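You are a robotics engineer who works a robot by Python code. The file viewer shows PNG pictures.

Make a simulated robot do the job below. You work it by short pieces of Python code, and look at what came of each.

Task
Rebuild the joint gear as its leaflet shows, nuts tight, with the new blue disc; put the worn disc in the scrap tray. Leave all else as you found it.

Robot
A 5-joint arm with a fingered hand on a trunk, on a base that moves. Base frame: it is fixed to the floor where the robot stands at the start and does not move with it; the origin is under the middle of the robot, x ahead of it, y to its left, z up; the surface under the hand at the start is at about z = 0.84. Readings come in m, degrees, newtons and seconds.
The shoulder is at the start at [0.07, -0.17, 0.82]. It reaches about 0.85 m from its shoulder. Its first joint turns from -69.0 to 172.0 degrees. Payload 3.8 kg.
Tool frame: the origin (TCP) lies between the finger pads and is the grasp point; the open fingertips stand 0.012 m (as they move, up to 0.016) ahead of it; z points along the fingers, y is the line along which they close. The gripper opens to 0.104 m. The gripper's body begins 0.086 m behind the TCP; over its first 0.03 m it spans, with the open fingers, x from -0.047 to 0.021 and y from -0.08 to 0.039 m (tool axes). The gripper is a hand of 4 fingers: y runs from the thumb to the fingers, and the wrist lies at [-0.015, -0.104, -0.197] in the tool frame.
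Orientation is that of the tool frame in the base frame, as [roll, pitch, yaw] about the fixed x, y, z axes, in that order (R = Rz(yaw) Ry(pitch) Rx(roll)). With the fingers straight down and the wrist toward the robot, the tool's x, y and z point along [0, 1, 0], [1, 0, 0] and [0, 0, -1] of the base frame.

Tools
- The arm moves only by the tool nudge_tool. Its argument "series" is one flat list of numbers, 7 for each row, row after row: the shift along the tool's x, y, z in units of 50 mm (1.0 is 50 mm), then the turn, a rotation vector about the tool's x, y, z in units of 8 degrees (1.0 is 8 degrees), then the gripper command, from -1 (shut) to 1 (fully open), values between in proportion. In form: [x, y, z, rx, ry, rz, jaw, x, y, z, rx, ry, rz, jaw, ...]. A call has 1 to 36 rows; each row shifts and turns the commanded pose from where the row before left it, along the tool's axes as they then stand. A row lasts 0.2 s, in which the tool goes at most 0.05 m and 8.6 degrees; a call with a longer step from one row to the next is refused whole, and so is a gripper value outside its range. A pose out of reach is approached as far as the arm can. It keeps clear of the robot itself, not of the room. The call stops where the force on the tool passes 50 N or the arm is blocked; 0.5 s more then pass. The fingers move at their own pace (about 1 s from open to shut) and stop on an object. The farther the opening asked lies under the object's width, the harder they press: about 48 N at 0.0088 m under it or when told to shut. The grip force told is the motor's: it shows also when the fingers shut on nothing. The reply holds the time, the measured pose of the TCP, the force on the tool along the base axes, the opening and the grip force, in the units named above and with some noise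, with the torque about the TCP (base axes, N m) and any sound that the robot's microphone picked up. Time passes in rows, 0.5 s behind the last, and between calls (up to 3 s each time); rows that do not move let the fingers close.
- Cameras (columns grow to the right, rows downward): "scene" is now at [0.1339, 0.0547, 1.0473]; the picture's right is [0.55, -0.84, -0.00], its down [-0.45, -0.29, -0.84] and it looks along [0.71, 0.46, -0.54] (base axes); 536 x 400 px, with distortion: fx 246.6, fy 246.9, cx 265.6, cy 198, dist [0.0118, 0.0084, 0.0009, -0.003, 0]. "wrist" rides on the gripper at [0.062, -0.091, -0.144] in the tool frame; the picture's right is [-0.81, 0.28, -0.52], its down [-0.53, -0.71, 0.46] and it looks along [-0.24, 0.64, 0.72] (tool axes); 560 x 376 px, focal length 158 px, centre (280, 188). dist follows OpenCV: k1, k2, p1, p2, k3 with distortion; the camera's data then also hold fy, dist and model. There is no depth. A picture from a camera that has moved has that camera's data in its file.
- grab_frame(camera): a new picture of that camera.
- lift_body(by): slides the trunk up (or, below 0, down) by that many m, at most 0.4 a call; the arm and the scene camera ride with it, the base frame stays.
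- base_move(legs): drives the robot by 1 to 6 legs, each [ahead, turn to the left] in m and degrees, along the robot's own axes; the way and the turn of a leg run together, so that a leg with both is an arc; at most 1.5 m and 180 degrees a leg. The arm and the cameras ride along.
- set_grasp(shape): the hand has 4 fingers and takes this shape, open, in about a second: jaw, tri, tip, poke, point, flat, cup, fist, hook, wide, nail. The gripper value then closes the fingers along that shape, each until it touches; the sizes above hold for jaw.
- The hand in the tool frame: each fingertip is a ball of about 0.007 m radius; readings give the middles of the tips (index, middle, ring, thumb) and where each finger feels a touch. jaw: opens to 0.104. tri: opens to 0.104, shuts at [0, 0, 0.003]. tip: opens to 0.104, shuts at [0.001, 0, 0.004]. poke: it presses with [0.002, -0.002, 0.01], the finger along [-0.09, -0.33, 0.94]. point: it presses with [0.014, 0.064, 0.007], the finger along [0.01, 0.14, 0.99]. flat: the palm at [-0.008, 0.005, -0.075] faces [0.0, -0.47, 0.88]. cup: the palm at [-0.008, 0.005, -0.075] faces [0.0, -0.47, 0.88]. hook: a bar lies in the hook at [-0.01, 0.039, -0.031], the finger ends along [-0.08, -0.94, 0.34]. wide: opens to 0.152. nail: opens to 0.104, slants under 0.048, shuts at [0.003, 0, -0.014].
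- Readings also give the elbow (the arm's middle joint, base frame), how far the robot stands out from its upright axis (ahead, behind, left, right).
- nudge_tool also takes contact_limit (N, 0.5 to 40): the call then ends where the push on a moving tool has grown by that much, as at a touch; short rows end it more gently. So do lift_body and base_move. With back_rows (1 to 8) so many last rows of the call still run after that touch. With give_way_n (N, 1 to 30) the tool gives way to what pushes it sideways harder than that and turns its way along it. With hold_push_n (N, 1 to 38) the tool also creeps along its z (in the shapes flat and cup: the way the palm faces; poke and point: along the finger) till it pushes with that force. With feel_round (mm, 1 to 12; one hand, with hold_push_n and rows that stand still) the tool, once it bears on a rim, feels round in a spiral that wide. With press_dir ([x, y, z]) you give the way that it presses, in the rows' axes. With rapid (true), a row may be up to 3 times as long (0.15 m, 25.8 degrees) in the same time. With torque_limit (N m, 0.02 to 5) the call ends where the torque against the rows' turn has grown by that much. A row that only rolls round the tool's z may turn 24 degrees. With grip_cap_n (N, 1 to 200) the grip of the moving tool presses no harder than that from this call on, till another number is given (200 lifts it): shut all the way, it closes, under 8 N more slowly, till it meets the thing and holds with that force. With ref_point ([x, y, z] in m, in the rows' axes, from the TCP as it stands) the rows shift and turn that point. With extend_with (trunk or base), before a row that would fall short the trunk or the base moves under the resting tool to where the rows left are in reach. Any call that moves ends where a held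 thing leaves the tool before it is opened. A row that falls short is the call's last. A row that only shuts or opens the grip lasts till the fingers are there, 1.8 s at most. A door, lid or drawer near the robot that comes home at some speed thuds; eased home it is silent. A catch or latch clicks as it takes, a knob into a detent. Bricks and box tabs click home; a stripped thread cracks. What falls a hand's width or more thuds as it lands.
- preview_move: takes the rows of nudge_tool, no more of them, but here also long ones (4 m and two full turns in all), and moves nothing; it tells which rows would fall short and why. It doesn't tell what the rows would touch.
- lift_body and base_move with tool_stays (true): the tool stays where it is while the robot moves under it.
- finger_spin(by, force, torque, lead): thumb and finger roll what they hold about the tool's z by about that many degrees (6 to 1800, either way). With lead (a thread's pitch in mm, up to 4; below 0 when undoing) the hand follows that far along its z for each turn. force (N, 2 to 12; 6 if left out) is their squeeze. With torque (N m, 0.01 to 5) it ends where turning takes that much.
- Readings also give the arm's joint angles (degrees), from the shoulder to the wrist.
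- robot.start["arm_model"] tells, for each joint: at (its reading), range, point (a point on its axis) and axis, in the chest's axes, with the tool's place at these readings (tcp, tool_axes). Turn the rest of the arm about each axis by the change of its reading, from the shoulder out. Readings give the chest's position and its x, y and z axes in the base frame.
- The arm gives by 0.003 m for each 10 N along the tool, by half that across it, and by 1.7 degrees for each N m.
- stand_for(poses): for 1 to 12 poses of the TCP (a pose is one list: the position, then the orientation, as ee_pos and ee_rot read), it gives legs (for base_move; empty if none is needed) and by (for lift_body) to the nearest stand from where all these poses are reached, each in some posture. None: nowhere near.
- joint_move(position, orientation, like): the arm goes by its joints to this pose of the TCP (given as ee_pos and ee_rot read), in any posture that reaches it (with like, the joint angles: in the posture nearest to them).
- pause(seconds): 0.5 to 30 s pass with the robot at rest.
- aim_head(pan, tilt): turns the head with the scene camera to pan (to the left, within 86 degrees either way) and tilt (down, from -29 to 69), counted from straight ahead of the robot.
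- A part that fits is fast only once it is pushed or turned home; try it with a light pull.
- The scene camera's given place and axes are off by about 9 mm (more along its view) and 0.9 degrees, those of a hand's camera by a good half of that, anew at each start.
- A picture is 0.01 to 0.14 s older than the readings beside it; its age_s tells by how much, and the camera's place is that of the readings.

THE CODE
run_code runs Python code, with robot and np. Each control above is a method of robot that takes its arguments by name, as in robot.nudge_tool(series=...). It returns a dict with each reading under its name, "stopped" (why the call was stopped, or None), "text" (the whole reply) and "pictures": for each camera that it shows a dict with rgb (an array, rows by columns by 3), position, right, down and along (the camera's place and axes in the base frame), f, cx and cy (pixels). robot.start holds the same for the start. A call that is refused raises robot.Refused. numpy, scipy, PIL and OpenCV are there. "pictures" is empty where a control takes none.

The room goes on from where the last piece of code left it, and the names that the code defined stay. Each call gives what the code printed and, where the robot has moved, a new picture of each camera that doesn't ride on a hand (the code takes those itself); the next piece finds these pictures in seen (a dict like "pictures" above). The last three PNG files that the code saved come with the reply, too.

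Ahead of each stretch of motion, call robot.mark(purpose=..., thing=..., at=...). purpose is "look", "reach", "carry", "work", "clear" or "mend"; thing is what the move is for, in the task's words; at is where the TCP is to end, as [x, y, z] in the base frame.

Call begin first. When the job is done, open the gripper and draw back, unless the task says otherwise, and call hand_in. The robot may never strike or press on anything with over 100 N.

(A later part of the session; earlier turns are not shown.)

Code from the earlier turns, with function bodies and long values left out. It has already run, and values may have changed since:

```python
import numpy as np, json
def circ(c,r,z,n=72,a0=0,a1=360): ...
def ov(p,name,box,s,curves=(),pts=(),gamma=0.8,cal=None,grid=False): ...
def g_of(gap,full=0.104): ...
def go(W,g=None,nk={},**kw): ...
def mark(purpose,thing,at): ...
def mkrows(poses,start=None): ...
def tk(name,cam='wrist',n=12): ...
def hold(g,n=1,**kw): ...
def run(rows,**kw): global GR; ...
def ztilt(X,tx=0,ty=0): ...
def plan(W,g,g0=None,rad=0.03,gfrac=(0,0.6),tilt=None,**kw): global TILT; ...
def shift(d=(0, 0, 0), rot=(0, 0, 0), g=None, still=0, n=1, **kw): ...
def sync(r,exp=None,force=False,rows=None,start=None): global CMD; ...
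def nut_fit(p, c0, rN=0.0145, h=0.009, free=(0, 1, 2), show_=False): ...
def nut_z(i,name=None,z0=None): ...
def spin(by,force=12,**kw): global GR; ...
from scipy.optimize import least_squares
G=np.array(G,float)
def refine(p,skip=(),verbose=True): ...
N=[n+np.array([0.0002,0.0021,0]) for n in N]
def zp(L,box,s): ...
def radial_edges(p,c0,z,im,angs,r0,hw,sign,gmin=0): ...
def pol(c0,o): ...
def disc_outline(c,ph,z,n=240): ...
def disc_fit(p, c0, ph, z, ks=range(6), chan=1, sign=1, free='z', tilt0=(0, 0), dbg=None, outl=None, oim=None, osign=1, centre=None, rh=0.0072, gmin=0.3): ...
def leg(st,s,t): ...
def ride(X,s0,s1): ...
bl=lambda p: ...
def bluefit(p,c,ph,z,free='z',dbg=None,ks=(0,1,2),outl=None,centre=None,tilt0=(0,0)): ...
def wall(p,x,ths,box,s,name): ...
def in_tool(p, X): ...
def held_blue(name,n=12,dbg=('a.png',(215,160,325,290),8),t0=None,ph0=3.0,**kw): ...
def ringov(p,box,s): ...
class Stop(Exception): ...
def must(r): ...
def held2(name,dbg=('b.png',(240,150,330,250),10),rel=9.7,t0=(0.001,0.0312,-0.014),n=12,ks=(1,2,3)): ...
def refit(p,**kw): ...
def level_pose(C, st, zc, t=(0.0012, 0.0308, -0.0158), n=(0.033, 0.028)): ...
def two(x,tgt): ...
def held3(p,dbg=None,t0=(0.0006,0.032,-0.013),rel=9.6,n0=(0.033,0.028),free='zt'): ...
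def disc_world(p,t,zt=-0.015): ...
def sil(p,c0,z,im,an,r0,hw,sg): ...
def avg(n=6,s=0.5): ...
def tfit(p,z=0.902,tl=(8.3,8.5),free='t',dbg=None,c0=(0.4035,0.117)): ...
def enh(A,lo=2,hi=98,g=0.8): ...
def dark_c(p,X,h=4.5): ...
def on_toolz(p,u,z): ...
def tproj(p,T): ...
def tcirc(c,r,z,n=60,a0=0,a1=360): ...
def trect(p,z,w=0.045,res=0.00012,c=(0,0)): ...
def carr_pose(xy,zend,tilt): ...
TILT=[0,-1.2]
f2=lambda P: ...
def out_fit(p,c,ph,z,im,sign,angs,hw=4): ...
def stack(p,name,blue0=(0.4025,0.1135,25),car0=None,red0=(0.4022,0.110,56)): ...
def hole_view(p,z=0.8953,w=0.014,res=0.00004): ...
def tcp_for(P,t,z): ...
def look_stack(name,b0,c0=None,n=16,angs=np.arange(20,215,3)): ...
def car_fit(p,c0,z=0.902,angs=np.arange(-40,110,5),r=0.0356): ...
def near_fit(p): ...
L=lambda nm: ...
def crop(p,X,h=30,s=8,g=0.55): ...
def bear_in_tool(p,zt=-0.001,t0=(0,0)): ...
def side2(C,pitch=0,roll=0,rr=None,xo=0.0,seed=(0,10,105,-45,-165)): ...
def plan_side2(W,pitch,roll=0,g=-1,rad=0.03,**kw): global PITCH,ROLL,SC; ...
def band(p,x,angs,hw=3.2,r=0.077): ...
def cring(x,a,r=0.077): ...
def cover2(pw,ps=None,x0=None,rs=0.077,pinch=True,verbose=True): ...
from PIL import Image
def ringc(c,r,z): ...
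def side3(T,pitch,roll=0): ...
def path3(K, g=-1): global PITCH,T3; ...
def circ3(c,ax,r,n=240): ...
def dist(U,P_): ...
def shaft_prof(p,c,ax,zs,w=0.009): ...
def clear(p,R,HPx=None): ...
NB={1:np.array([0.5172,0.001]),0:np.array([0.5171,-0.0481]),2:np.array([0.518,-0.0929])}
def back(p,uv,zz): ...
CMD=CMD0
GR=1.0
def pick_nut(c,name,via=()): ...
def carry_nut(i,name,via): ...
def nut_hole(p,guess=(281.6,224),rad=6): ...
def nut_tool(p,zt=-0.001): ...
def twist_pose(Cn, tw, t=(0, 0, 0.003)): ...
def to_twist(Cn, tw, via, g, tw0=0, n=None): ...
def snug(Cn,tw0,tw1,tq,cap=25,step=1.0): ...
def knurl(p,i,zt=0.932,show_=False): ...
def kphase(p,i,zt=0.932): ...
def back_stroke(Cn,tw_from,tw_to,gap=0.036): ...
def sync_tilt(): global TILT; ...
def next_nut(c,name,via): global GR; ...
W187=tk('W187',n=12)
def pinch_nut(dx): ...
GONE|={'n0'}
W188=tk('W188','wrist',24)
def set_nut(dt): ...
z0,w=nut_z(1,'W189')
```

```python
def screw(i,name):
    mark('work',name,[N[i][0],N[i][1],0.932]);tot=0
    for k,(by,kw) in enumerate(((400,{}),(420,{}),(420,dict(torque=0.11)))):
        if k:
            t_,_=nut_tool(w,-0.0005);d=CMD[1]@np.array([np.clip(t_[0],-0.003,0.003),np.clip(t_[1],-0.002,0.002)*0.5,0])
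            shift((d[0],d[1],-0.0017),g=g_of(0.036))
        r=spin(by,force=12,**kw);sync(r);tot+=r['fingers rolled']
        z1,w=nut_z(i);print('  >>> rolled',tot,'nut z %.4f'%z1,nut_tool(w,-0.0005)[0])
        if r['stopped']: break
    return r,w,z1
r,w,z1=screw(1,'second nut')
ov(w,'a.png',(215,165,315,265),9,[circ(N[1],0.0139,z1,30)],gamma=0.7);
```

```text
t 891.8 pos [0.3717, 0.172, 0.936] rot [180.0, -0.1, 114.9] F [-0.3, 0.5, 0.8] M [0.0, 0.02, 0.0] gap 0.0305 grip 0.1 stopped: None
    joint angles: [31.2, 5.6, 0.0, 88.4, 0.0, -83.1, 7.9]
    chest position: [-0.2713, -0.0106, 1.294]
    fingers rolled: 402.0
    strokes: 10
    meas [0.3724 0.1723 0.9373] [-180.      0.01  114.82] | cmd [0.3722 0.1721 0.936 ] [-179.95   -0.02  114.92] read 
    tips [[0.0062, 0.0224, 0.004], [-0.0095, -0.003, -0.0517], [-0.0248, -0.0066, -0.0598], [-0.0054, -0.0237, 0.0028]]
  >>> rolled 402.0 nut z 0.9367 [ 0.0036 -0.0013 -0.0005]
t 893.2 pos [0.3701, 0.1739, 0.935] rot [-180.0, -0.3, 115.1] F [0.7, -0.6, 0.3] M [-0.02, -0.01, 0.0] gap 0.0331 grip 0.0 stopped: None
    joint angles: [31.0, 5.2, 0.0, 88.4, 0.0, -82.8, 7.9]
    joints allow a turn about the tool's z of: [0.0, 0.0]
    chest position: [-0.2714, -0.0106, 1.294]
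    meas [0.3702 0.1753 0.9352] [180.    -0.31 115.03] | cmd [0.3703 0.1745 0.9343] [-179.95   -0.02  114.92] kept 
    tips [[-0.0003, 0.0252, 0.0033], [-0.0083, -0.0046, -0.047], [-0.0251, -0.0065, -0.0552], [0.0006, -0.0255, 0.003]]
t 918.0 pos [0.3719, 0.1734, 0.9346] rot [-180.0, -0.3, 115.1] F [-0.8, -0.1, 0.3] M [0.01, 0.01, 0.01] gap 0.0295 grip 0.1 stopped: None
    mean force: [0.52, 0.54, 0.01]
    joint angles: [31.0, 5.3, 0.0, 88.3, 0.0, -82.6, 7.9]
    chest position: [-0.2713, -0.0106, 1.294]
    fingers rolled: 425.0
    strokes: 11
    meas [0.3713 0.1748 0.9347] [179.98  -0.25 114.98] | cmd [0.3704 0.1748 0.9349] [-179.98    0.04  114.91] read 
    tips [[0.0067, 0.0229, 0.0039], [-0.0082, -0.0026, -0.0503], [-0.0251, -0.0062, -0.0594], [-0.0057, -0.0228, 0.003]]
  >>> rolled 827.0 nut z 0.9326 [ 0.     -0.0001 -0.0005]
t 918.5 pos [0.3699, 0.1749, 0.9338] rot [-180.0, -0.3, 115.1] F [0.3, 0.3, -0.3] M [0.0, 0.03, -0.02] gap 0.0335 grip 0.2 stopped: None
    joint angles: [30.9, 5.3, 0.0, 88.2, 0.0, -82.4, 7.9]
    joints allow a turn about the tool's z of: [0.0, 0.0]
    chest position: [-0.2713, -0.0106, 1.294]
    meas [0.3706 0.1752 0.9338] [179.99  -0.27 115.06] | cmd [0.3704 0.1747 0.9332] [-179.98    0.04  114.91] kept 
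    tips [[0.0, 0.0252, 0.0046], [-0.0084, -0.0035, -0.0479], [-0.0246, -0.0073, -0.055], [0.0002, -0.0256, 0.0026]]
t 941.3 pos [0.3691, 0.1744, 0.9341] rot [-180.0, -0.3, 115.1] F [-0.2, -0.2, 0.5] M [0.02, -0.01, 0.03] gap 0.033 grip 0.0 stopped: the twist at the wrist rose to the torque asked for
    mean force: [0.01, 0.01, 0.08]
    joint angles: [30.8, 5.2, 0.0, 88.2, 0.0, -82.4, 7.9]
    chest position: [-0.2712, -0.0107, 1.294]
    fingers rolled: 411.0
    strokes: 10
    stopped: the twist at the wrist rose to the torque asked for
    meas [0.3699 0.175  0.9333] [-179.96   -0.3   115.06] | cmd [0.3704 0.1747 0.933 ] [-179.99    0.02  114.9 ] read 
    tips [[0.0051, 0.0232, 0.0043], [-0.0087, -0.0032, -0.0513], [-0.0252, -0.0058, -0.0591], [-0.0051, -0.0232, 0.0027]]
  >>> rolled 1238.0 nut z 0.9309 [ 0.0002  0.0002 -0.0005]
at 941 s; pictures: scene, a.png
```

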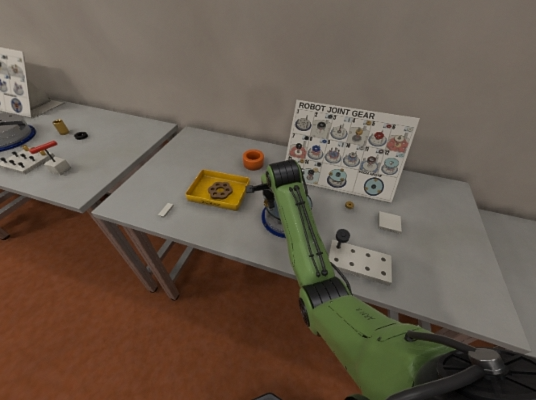

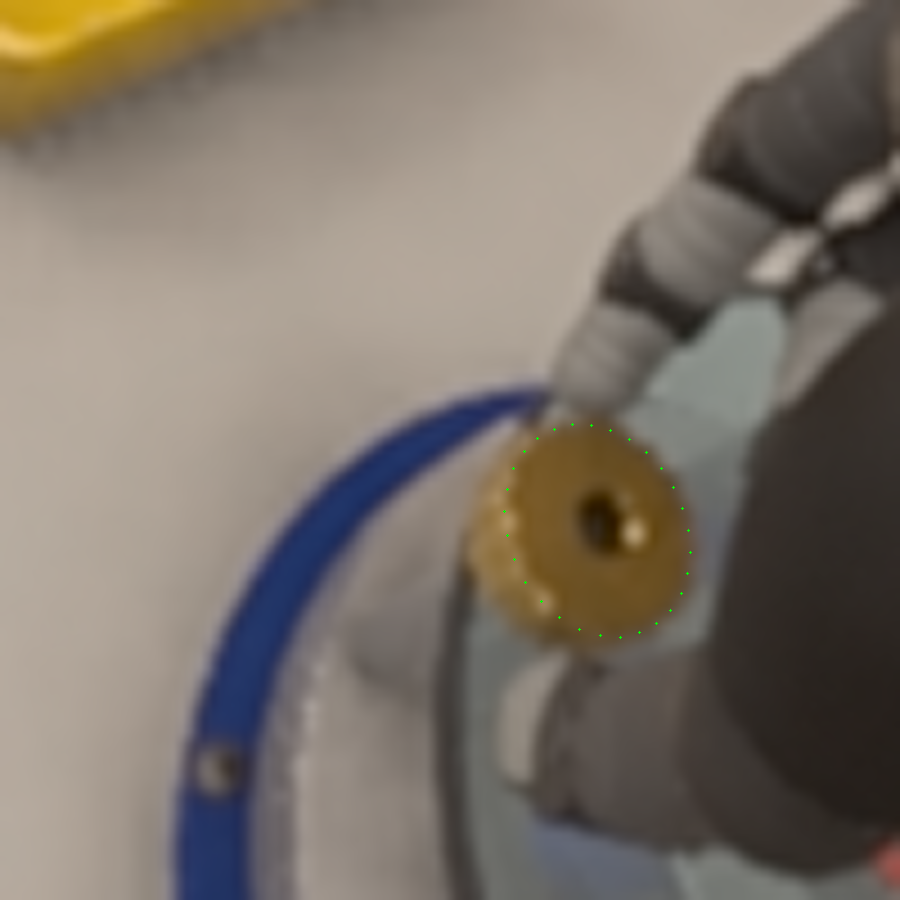

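```python
def tighten(i,cxy):
    Cn=np.r_[cxy,0.929]-0.001*CMD[1][:,1]*[1,1,0]
    g=g_of(0.037)
    must(run(mkrows([(*twist_pose(Cn,t_),g) for t_ in (3,7,11)])+[0,0,0,0,0,0,-1],grip_cap_n=40))
    w=tk('tmp',n=8);print('  phase',kphase(w,i))
    r=run(mkrows([(*twist_pose(Cn,t_),-1) for t_ in np.arange(9.5,-11.1,-1.5)]),torque_limit=0.23)
    avg(2);w=tk('tmp',n=8);print('  phase',kphase(w,i));return r,w,Cn
r,w,Cn=tighten(1,[0.3715,0.1743])
ov(w,'a.png',(215,165,315,265),9,[circ(N[1],0.0139,0.932,30)],gamma=0.7);
```

```text
t 943.6 pos [0.3672, 0.1728, 0.9308] rot [-180.0, 11.0, 131.9] F [-5.4, -0.5, 1.0] M [0.0, -0.02, 0.05] gap 0.0238 grip 40.4 stopped: None
    touch: [[-0.0013, 0.0172, 0.0033], -, -, [0.0015, -0.0119, 0.0024]]
    joint angles: [30.2, 4.0, 0.0, 88.7, 0.0, -80.8, -12.3]
    joints allow a turn about the tool's z of: [0.0, 0.0]
    chest position: [-0.2722, -0.0112, 1.2951]
    meas [0.3675 0.1738 0.9314] [179.98  10.99 131.89] | cmd [0.3702 0.1743 0.9319] [-180.     11.    131.63] kept 
    tips [[0.0002, 0.0204, 0.0031], [-0.0089, -0.0037, -0.0528], [-0.0255, -0.0072, -0.0612], [0.0018, -0.0162, 0.0019]]
  phase (6.3, 0.17, 39)
t 947.4 pos [0.3723, 0.1867, 0.9292] rot [179.9, -5.7, 108.2] F [13.6, 14.0, -2.2] M [-0.01, 0.06, 0.06] gap 0.0197 grip 40.0 stopped: stopped in row 12: the torque grew by the amount asked; the commanded pose is now the measured one
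    touch: [[-0.0006, 0.0069, -0.001], -, -, -]
    joint angles: [30.2, 5.2, 0.0, 88.3, 0.0, -81.1, 16.8]
    joints allow a turn about the tool's z of: [0.0, 0.0]
    chest position: [-0.2665, -0.0054, 1.2946]
    stopped in row 12: the torque grew by the amount asked; the commanded pose is now the measured one
    meas [0.3737 0.1862 0.9294] [179.9   -5.7  108.12] | cmd [0.3679 0.1762 0.9302] [-179.82   -5.55  107.69] read 
    tips [[0.0016, 0.0085, -0.0001], [-0.0087, -0.0019, -0.0589], [-0.0246, -0.0047, -0.065], [0.0135, 0.019, -0.0166]]
F [13.28 18.95 -2.46] toolF [13.72 18.42  3.74] toolM [ 0.033  0.007 -0.092] pos [0.3729 0.1833 0.9305]
  phase None
at 950 s; pictures: scene, a.png
```

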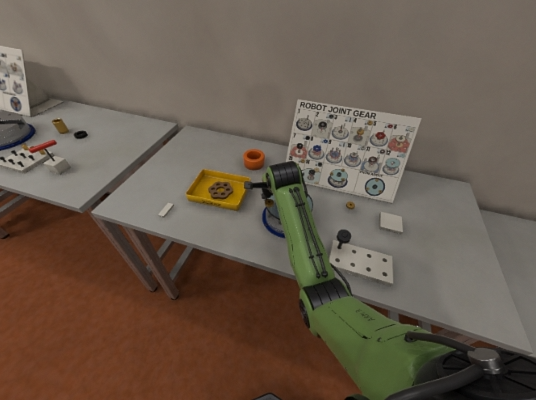

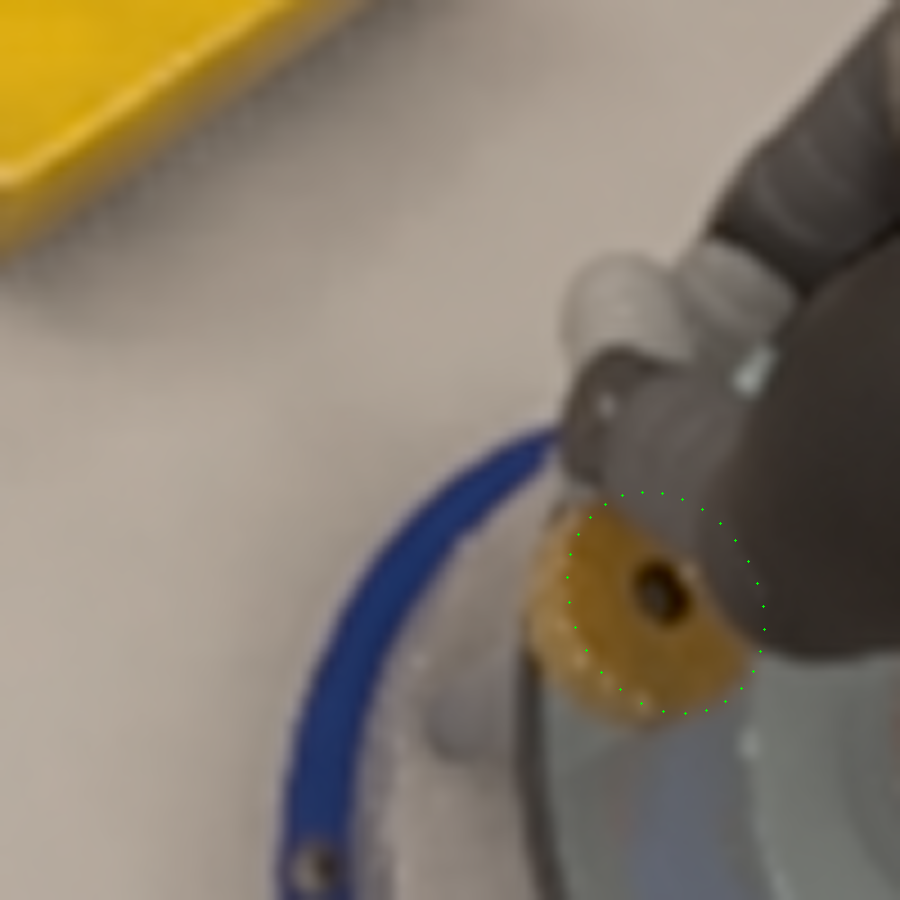

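```python
mark('mend','second nut (thumb slid off)',CMD[0]+[0,0,0.016])
p_=CMD[0]
poses=[(*twist_pose(p_+np.array(d),t_,t=(0,0,0)),g) for d,t_,g in (((0,0,0.001),-5.5,g_of(0.02)),((0.001,0,0.007),-4.5,g_of(0.024)),((0.002,-0.001,0.014),-2,g_of(0.034)),((0.002,-0.001,0.017),1,g_of(0.044)))]
r=run(mkrows(poses),grip_cap_n=6)
W190=tk('W190',n=16);refine(W190);print(nut_fit(W190,N[1],rN=0.0143,free=(2,)),kphase(W190,1))
ov(W190,'a.png',(185,165,335,315),7,[circ(N[1],0.0139,0.932,30),circ(G,0.0765,0.9175,400)],gamma=0.7);
```

```text
t 951.6 pos [0.3692, 0.1755, 0.9471] rot [179.8, 0.8, 116.7] F [0.7, 0.0, -0.1] M [0.02, 0.0, 0.0] gap 0.0444 grip 0.1 stopped: None
    joint angles: [31.9, 5.1, 0.0, 89.4, 0.0, -84.4, 5.9]
    joints allow a turn about the tool's z of: [0.0, 0.0]
    chest position: [-0.2715, -0.0133, 1.2936]
    meas [0.3702 0.1748 0.9476] [179.79   0.77 116.62] | cmd [0.3699 0.1752 0.9472] [-180.      1.    116.27] kept 
    tips [[0.0001, 0.0298, 0.0045], [-0.009, -0.0043, -0.0484], [-0.0251, -0.0073, -0.0548], [0.0004, -0.0307, 0.0032]]
   refine 12 2 [ 0.07  0.52 -1.21 -0.99 -0.24 -0.72] rms 0.71
(array([0.3715, 0.1735, 0.9315]), 61, np.float64(0.4179249653203472), np.float64(0.27710718417596464)) (15.1, 0.27, 86)
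at 952 s; pictures: scene, a.png
```

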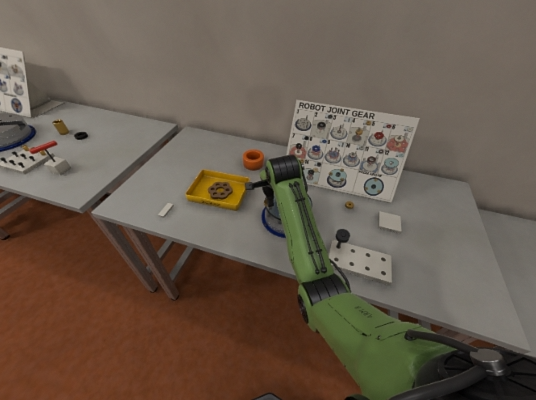

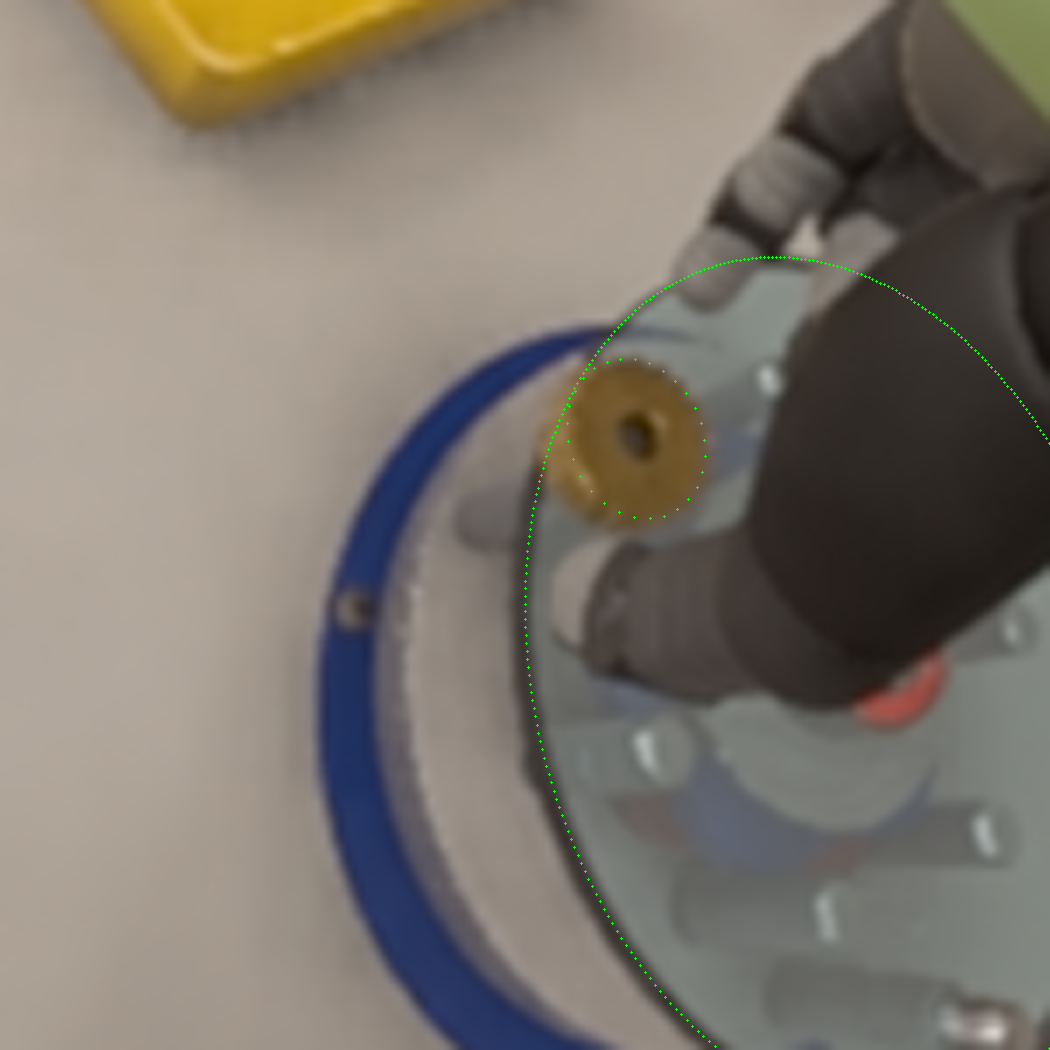

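```python
f=nut_fit(W190,[*N[1][:2],0.9315],rN=0.0143,free=(0,1));t_=in_tool(W190,f[0]);print(f,t_)
Cw=CMD[0]+CMD[1]@t_;print('nut top in command frame',Cw)
Cn=np.array([Cw[0],Cw[1],0.9282])-0.001*CMD[1][:,1]*[1,1,0]
mark('mend','second nut (grip anew)',[Cn[0],Cn[1],0.931])
rows=to_twist(Cn,6,[],g_of(0.040),tw0=1)
r=must(run(rows,contact_limit=4))
w=tk('W191',n=12);print(nut_tool(w,-0.0005),kphase(w,1))
```

```text
(array([0.3717, 0.1737, 0.9315]), 61, np.float64(0.40585396206151036), np.float64(0.26692934938680724)) [-0.002   0.0009  0.0155]
nut top in command frame [0.3718 0.1736 0.9318]
t 952.7 pos [0.3715, 0.1747, 0.9314] rot [179.8, 6.1, 124.6] F [-0.5, -0.3, 0.0] M [0.01, 0.0, 0.02] gap 0.0404 grip 0.1 stopped: None
    joint angles: [30.9, 4.6, 0.0, 87.8, 0.0, -81.5, -3.6]
    joints allow a turn about the tool's z of: [0.0, 0.0]
    chest position: [-0.2711, -0.0121, 1.2934]
    meas [0.3713 0.1748 0.9308] [179.9    6.13 124.56] | cmd [0.3707 0.1734 0.9312] [-180.      6.    124.49] kept 
    tips [[-0.0002, 0.0271, 0.0042], [-0.009, -0.0041, -0.0466], [-0.0251, -0.0073, -0.0548], [0.0004, -0.0286, 0.0031]]
(array([-0.0006,  0.0006, -0.0004]), (61, np.float64(0.4606565673826634), np.float64(0.2269451140474063))) (15.1, 0.55, 31)
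at 953 s; pictures: scene
```

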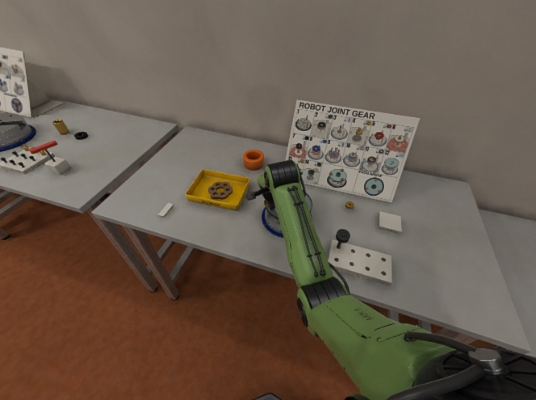

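```python
mark('work','second nut',[Cn[0],Cn[1],0.931])
def turn(Cn,tws,tq,pinch=None):
    pre=[0,0,0,0,0,0,-1] if pinch else [];kw=dict(grip_cap_n=pinch) if pinch else {}
    if pinch: must(hold(-1,1,**kw))
    r=run(mkrows([(*twist_pose(Cn,t_),-1) for t_ in tws]),torque_limit=tq)
    avg(2);return r
r=turn(Cn,np.arange(5,-0.1,-1),0.2,pinch=38)
w=tk('W192',n=12);print(nut_tool(w,-0.0005),kphase(w,1))
```

```text
t 954.0 pos [0.3704, 0.1737, 0.9317] rot [179.9, 6.1, 124.4] F [-0.8, -0.4, 0.5] M [-0.05, 0.02, -0.03] gap 0.0208 grip 33.6 stopped: None
    mean force: [0.03, -0.69, 1.16]
    touch: [[0.0013, 0.016, 0.0039], -, -, [0.0, -0.0131, 0.0025]]
    joint angles: [30.9, 4.7, 0.0, 87.9, 0.0, -81.6, -3.5]
    joints allow a turn about the tool's z of: [0.0, 0.0]
    chest position: [-0.2738, -0.0122, 1.2939]
    meas [0.3703 0.1739 0.9312] [179.91   6.12 124.45] | cmd [0.3707 0.1734 0.9312] [-180.      6.    124.49] kept 
    tips [[0.0001, 0.0199, 0.0051], [-0.009, -0.0041, -0.0466], [-0.0251, -0.0073, -0.0548], [-0.0002, -0.0172, 0.0026]]
t 955.6 pos [0.3695, 0.1734, 0.93] rot [-179.8, -0.1, 115.1] F [-5.3, -1.4, -0.7] M [0.01, -0.03, 0.02] gap 0.0173 grip 37.8 stopped: None
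    touch: [[0.0008, 0.0169, 0.0032], -, -, [-0.0015, -0.0117, 0.0014]]
    joint angles: [30.6, 5.3, 0.0, 88.0, 0.0, -82.2, 7.8]
    joints allow a turn about the tool's z of: [0.0, 0.0]
    chest position: [-0.2742, -0.0121, 1.2939]
    meas [0.3688 0.1736 0.9306] [-179.81   -0.12  115.06] | cmd [0.3709 0.1731 0.9312] [-180.      0.    115.03] kept 
    tips [[0.0009, 0.0176, 0.0024], [-0.0078, -0.0021, -0.0579], [-0.0257, -0.0054, -0.0643], [-0.0019, -0.0131, 0.0018]]
F [-4.48 -0.74  0.38] toolF [ 1.23 -4.37 -0.37] toolM [-0.035  0.017 -0.09 ] pos [0.3696 0.1733 0.93  ]
(array([-0.0005,  0.0019, -0.0005]), (41, np.float64(0.589612785476297), np.float64(0.19999693074417424))) (19.8, 0.6, 44)
at 957 s; pictures: scene
```

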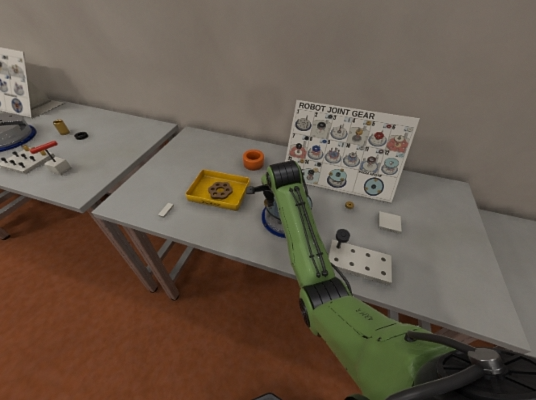

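```python
r=turn(Cn,np.arange(-1,-5.1,-1),0.14)
w=tk('W193',n=12);print(nut_tool(w,-0.0005),kphase(w,1))
Image.fromarray(np.hstack([ov(L(n),None,(245,190,315,265),9,gamma=0.7) for n in ('W192','W193')])).save('a.png')
```

```text
t 958.1 pos [0.3688, 0.1739, 0.9303] rot [-179.8, -5.1, 107.9] F [-4.1, -0.6, 0.9] M [0.02, -0.01, 0.16] gap 0.017 grip 37.9 stopped: None
    touch: [[0.0013, 0.0169, 0.0025], -, -, [-0.0029, -0.0118, 0.0014]]
    joint angles: [29.9, 5.7, 0.0, 88.8, 0.0, -82.0, 16.8]
    joints allow a turn about the tool's z of: [0.0, 0.0]
    chest position: [-0.274, -0.0123, 1.2939]
    meas [0.3686 0.1736 0.9303] [-179.81   -5.14  107.79] | cmd [0.3709 0.1729 0.9312] [-180.     -5.    107.57] kept 
    tips [[0.0009, 0.0176, 0.0024], [-0.0078, -0.0021, -0.0579], [-0.0253, -0.0045, -0.0656], [-0.0038, -0.0132, 0.0022]]
F [-3.16 -2.08  0.48] toolF [-0.99 -3.64 -0.57] toolM [-0.014 -0.011 -0.222] pos [0.3687 0.1729 0.9304]
(array([-0.0004,  0.0018, -0.0005]), (41, np.float64(0.5487110890645978), np.float64(0.1971798343257265))) (17.2, 0.37, 71)
at 959 s; pictures: scene, a.png
```

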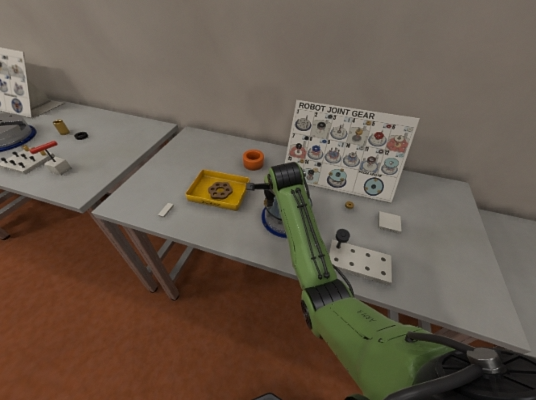

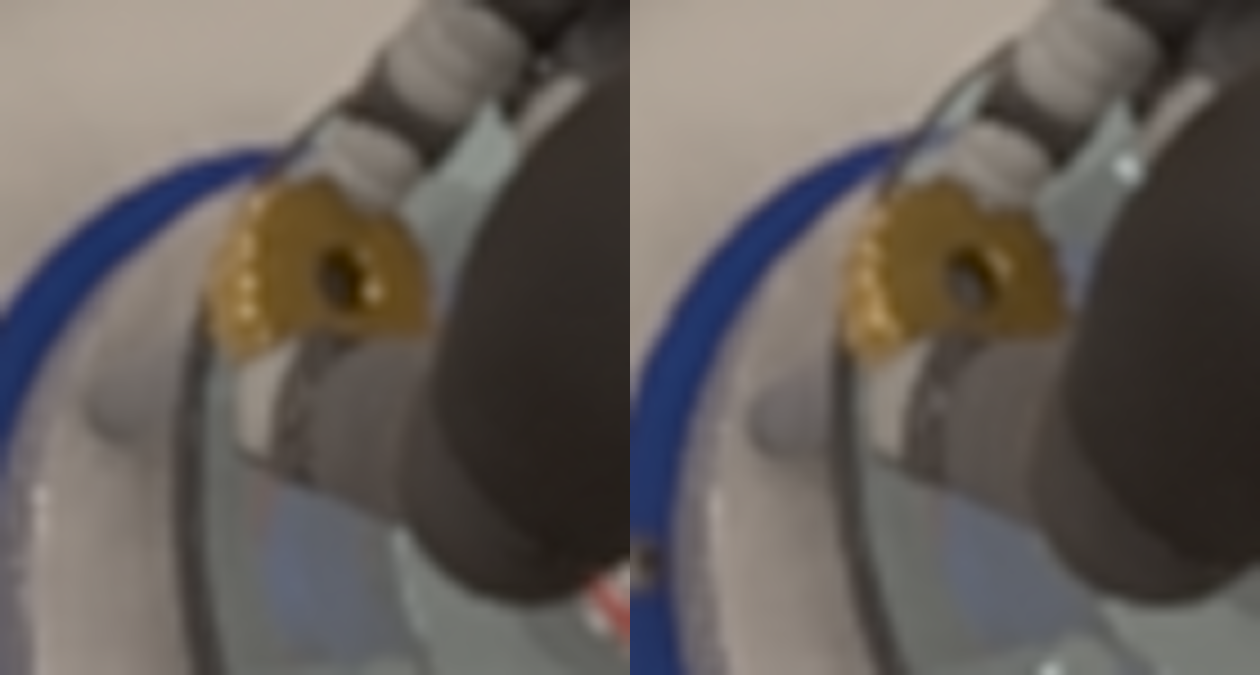

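```python
r=turn(Cn,(-6,-7),0.1)
```

```text
t 960.0 pos [0.3688, 0.1717, 0.9304] rot [179.9, -7.0, 105.2] F [-3.0, -3.5, -0.5] M [-0.02, 0.0, 0.25] gap 0.0172 grip 38.0 stopped: None
    touch: [[0.0011, 0.0171, 0.0032], -, -, [0.0004, -0.0124, 0.0012]]
    joint angles: [29.3, 6.0, 0.0, 89.4, 0.0, -81.5, 19.9]
    joints allow a turn about the tool's z of: [0.0, 0.0]
    chest position: [-0.2724, -0.0124, 1.2933]
    meas [0.3698 0.1727 0.93  ] [179.9   -6.96 105.24] | cmd [0.371  0.1728 0.9312] [180.    -7.   104.78] kept 
    tips [[0.0009, 0.0176, 0.0024], [-0.0078, -0.0021, -0.0579], [-0.0253, -0.0045, -0.0656], [-0.0003, -0.0127, 0.0023]]
F [-2.46 -4.04 -0.2 ] toolF [-3.27 -3.41 -0.2 ] toolM [ 0.014 -0.02  -0.245] pos [0.3687 0.1721 0.9304]
at 961 s; pictures: scene
```

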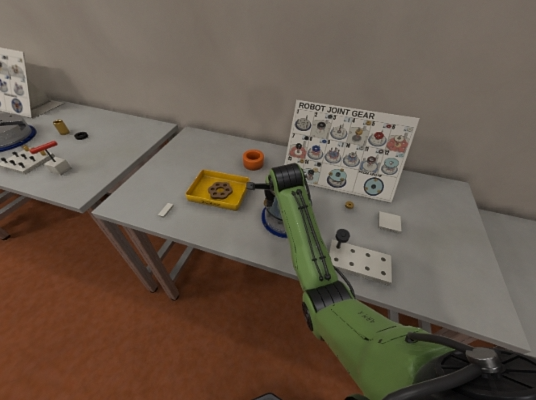

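```python
r=next_nut(NB[2]+[0,0.0014],'third nut',[[0.42,0.08,0.968],[0.505,-0.06,0.955]])
W194=tk('W194',n=12);t_=nut_tool(W194,0.0);print(t_)
ov(W194,'a.png',(215,165,315,265),9,gamma=0.7);
```

```text
16 [0.  1.2 0.8 3.9 4.8 4.9 4.7 4.5 4.3 4.  3.5 2.3 0.9 0.8 1.1 0.7]
t 966.0 pos [0.5163, -0.0929, 0.853] rot [180.0, -0.1, 70.7] F [-0.1, 0.2, 0.9] M [-0.01, 0.0, -0.01] gap 0.0417 grip 0.0 stopped: None
    joint angles: [35.6, 29.4, 0.0, 52.1, 0.0, -62.0, 41.6]
    joints allow a turn about the tool's z of: [0.0, 0.0]
    chest position: [-0.2707, -0.0107, 1.2939]
    meas [ 0.5177 -0.0922  0.8533] [179.92  -0.1   70.62] | cmd [ 0.5172 -0.093   0.8533] [180.    -0.    70.74] kept 
    tips [[0.0001, 0.0284, 0.0044], [-0.0085, -0.004, -0.047], [-0.0242, -0.007, -0.0547], [-0.0008, -0.0288, 0.0027]]
(array([-0.0008,  0.0005,  0.    ]), (61, np.float64(0.400843647488888), np.float64(0.3390201250126776)))
at 966 s; pictures: scene, a.png
```

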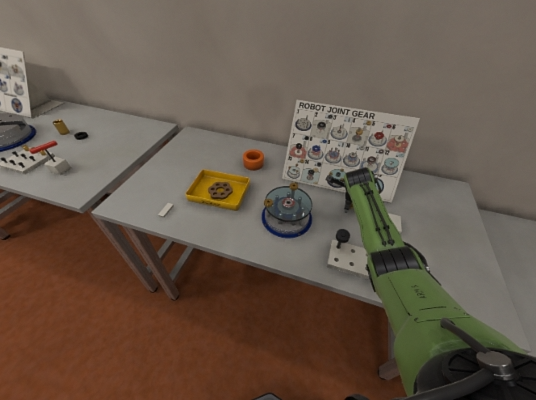

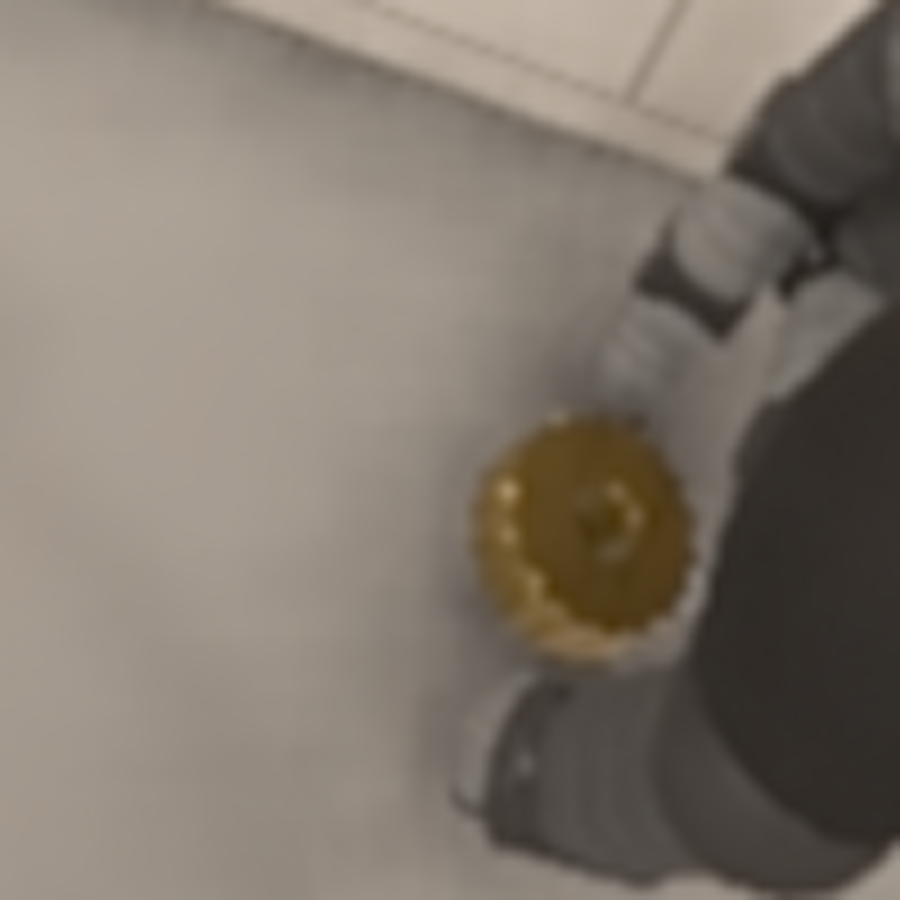

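```python
r=must(hold(-1,1,grip_cap_n=10));assert r['finger_gap']>0.02
GONE|={'n2'}
carry_nut(2,'third nut',[[0.485,-0.06,0.96]])
W195=tk('W195','wrist',24);refine(W195)
tn=nut_tool(W195,0.0);ts=in_tool(W195,[*N[2][:2],0.93]);print(tn,ts)
ov(W195,'a.png',(205,165,315,275),10,[circ(N[2],0.004,0.930,24),circ(N[2],0.004,0.9175,24),circ(N[2],0.006,0.868,30),circ(G,0.0765,0.9175,400)],gamma=0.7);
```

```text
t 967.5 pos [0.5164, -0.0931, 0.853] rot [179.9, 0.0, 70.5] F [1.0, 0.2, 1.3] M [0.01, -0.01, -0.01] gap 0.0274 grip 10.1 stopped: None
    mean force: [-0.09, 0.03, 0.15]
    touch: [[0.0, 0.0162, 0.0036], -, -, [0.0007, -0.0143, 0.0031]]
    joint angles: [35.6, 29.4, 0.0, 52.1, 0.0, -62.0, 41.6]
    joints allow a turn about the tool's z of: [0.0, 0.0]
    chest position: [-0.2705, -0.0107, 1.2939]
    meas [ 0.5178 -0.0923  0.8533] [179.89  -0.06  70.55] | cmd [ 0.5172 -0.093   0.8533] [180.    -0.    70.74] kept 
    tips [[0.0006, 0.0196, 0.0044], [-0.0088, -0.0043, -0.0525], [-0.0248, -0.0065, -0.0601], [-0.0004, -0.0185, 0.0022]]
t 970.4 pos [0.3665, 0.0556, 0.9493] rot [179.9, -0.2, 94.0] F [0.3, 0.3, -0.8] M [0.0, 0.02, 0.04] gap 0.0271 grip 9.6 stopped: None
    touch: [[0.0007, 0.0159, 0.0037], -, -, [0.0009, -0.0142, 0.0027]]
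    joint angles: [22.4, 17.6, 0.0, 103.6, 0.0, -93.2, 28.1]
    joints allow a turn about the tool's z of: [0.0, 0.0]
    chest position: [-0.2705, -0.0106, 1.2939]
    meas [0.3662 0.0576 0.9492] [179.94  -0.25  94.06] | cmd [0.3655 0.0571 0.95  ] [180.    -0.    94.22] kept 
    tips [[0.0006, 0.0196, 0.0044], [-0.0092, -0.0025, -0.0589], [-0.026, -0.0047, -0.0657], [-0.0004, -0.0185, 0.0022]]
   refine 14 2 [ 0.66 -1.03  0.36  0.96  0.79  0.92] rms 0.62
(array([-0.0007,  0.0016, -0.    ]), (50, np.float64(0.44959574696301835), np.float64(0.6012555125541379))) [0.0009 0.0006 0.0193]
at 970 s; pictures: scene, a.png
```

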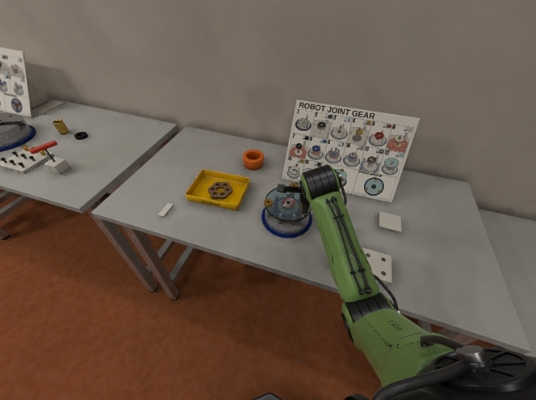

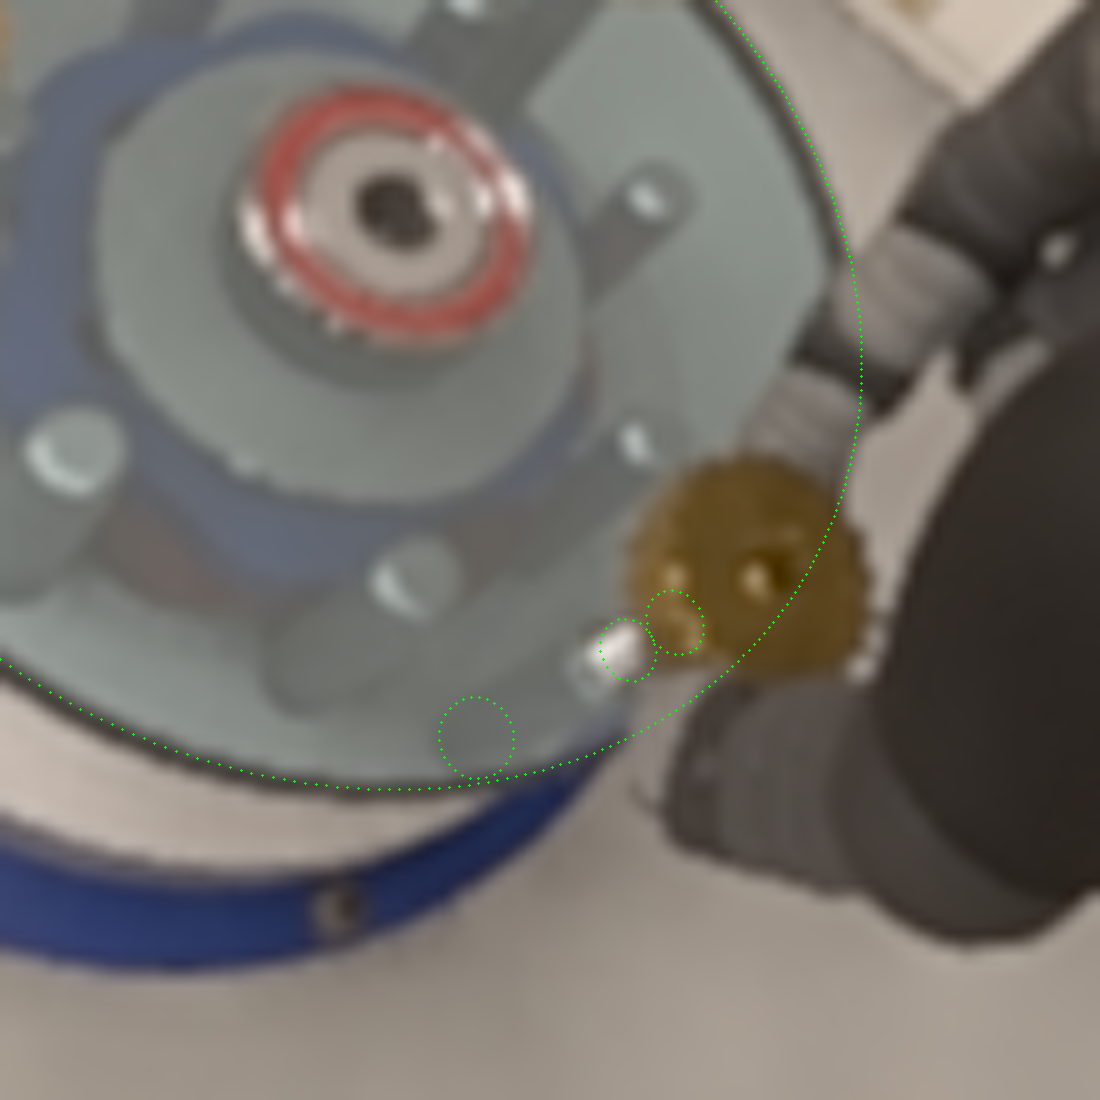

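```python
r=set_nut((0.0014,-0.0006))
z0,w=nut_z(2,'W196');print('nut z',z0,nut_tool(w,0.0),kphase(w,2,z0))
ov(w,'a.png',(215,165,315,265),9,[circ(N[2],0.0139,z0,30)],gamma=0.7);
```

```text
t 972.3 pos [0.3647, 0.0574, 0.9357] rot [179.9, -0.1, 95.1] F [0.2, 0.1, 1.6] M [0.0, -0.01, -0.04] gap 0.0253 grip 10.2 stopped: stopped in row 6: the force on the tool changed by as much as was asked; the commanded pose now lies on the row's line, as far along as the tool got
    touch: [[0.0002, 0.0158, 0.0046], -, -, [0.0007, -0.0127, 0.0028]]
    joint angles: [21.2, 17.3, 0.0, 102.4, 0.0, -90.6, 27.6]
    joints allow a turn about the tool's z of: [0.0, 0.0]
    chest position: [-0.2709, -0.0109, 1.2939]
    stopped in row 6: the force on the tool changed by as much as was asked; the commanded pose now lies on the row's line, as far along as the tool got
    meas [0.3653 0.0582 0.9358] [179.88  -0.11  94.99] | cmd [0.365  0.0579 0.936 ] [-179.99   -0.     95.05] read 
    tips [[-0.0004, 0.0213, 0.0047], [-0.0092, -0.0025, -0.0589], [-0.0255, -0.0036, -0.0649], [0.0016, -0.0191, 0.0029]]
nut z 0.936976598285909 (array([-0.001 ,  0.0023,  0.    ]), (50, np.float64(0.42494956659643085), np.float64(0.5789404132273678))) None
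at 972 s; pictures: scene, a.png
```

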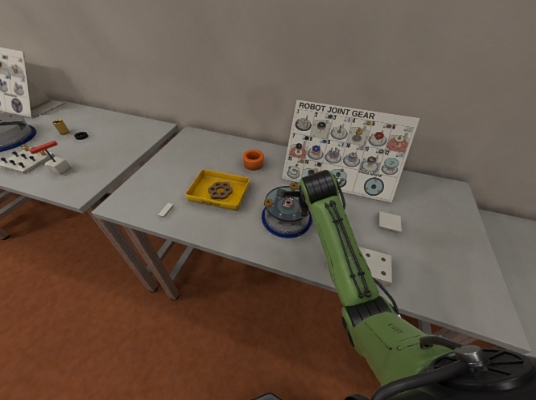

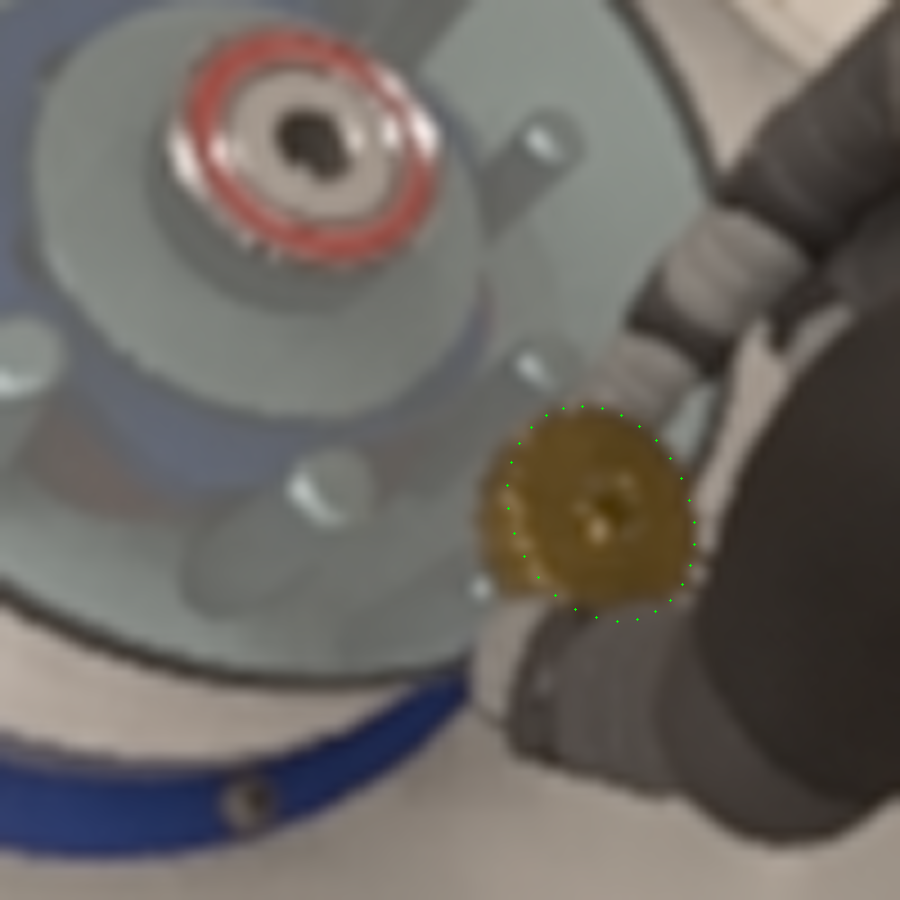

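```python
r,w,z1=screw(2,'third nut')
W197=tk('W197',n=16);refine(W197)
ov(W197,'a.png',(215,165,315,265),9,[circ(N[2],0.0139,0.9315,30)],gamma=0.7);
```

```text
t 992.8 pos [0.3656, 0.0591, 0.9359] rot [180.0, -0.2, 95.1] F [0.5, 0.5, -0.1] M [0.04, -0.01, 0.01] gap 0.032 grip 0.0 stopped: None
    joint angles: [21.2, 17.3, 0.0, 102.4, 0.0, -90.7, 27.6]
    chest position: [-0.2707, -0.0106, 1.2939]
    fingers rolled: 403.0
    strokes: 10
    meas [0.3659 0.0593 0.936 ] [179.98  -0.17  94.99] | cmd [0.3649 0.0579 0.936 ] [-179.99   -0.     95.05] read 
    tips [[0.0083, 0.0247, 0.0041], [-0.0095, -0.0029, -0.0519], [-0.0266, -0.0049, -0.0582], [-0.0068, -0.0209, 0.0025]]
  >>> rolled 403.0 nut z 0.9370 [-0.0007  0.0018 -0.0005]
t 993.5 pos [0.3656, 0.0574, 0.9344] rot [180.0, -0.1, 95.1] F [-0.5, 0.4, -0.6] M [0.02, 0.01, 0.03] gap 0.0337 grip 0.0 stopped: None
    joint angles: [21.0, 17.3, 0.0, 102.1, 0.0, -90.3, 27.6]
    joints allow a turn about the tool's z of: [0.0, 0.0]
    chest position: [-0.2707, -0.0108, 1.2939]
    meas [0.3658 0.058  0.9335] [-179.99   -0.06   95.02] | cmd [0.3659 0.0573 0.9343] [-179.99   -0.     95.05] kept 
    tips [[0.0002, 0.0255, 0.0033], [-0.0088, -0.0037, -0.0473], [-0.0247, -0.0069, -0.0551], [0.0002, -0.026, 0.0033]]
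t 1018.2 pos [0.3655, 0.0573, 0.9333] rot [180.0, -0.1, 95.1] F [-0.2, 0.2, -0.2] M [-0.01, 0.0, -0.01] gap 0.0292 grip 0.0 stopped: None
    mean force: [1.03, 0.27, -0.06]
    joint angles: [21.1, 17.3, 0.0, 102.0, 0.0, -90.3, 27.6]
    chest position: [-0.2707, -0.0107, 1.2939]
    fingers rolled: 426.0
    strokes: 11
    meas [0.366  0.0583 0.9333] [-179.99   -0.07   95.01] | cmd [0.3659 0.0572 0.934 ] [-179.96   -0.     95.03] read 
    tips [[0.0069, 0.022, 0.0038], [-0.0086, -0.003, -0.0512], [-0.0265, -0.0057, -0.0596], [-0.0073, -0.0225, 0.0024]]
  >>> rolled 829.0 nut z 0.9328 [-0.0001  0.0008 -0.0005]
t 1018.7 pos [0.3653, 0.0573, 0.9327] rot [180.0, -0.1, 95.1] F [0.7, -1.1, 1.0] M [-0.02, 0.0, 0.03] gap 0.0324 grip 0.1 stopped: None
    joint angles: [21.1, 17.3, 0.0, 101.9, 0.0, -90.1, 27.6]
    joints allow a turn about the tool's z of: [0.0, 0.0]
    chest position: [-0.2707, -0.0107, 1.2939]
    meas [0.3663 0.0577 0.9328] [179.98  -0.09  95.01] | cmd [0.3663 0.0571 0.9323] [-179.96   -0.     95.03] kept 
    tips [[-0.0005, 0.0249, 0.0037], [-0.0085, -0.0043, -0.0467], [-0.0243, -0.0074, -0.0553], [-0.0001, -0.024, 0.0037]]
t 1037.7 pos [0.3649, 0.0575, 0.9323] rot [180.0, -0.1, 95.1] F [-0.1, -1.1, 0.7] M [0.01, 0.0, 0.08] gap 0.0321 grip 0.1 stopped: the twist at the wrist rose to the torque asked for
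    mean force: [1.1, 0.3, 0.02]
    joint angles: [21.0, 17.3, 0.0, 101.9, 0.0, -90.0, 27.6]
    chest position: [-0.2708, -0.0105, 1.2939]
    fingers rolled: 325.0
    strokes: 8
    stopped: the twist at the wrist rose to the torque asked for
    meas [0.3659 0.0578 0.9323] [179.98  -0.08  95.03] | cmd [0.3662 0.0571 0.932 ] [-179.95   -0.     95.05] read 
    tips [[-0.0002, 0.0243, 0.0038], [-0.0081, -0.0024, -0.0502], [-0.0241, -0.006, -0.059], [-0.0008, -0.0247, 0.0028]]
  >>> rolled 1154.0 nut z 0.9335 [-0.0001  0.0011 -0.0005]
   refine 13 2 [-0.07  1.4  -0.05 -0.88 -0.05  0.08] rms 0.65
at 1038 s; pictures: scene, a.png
```

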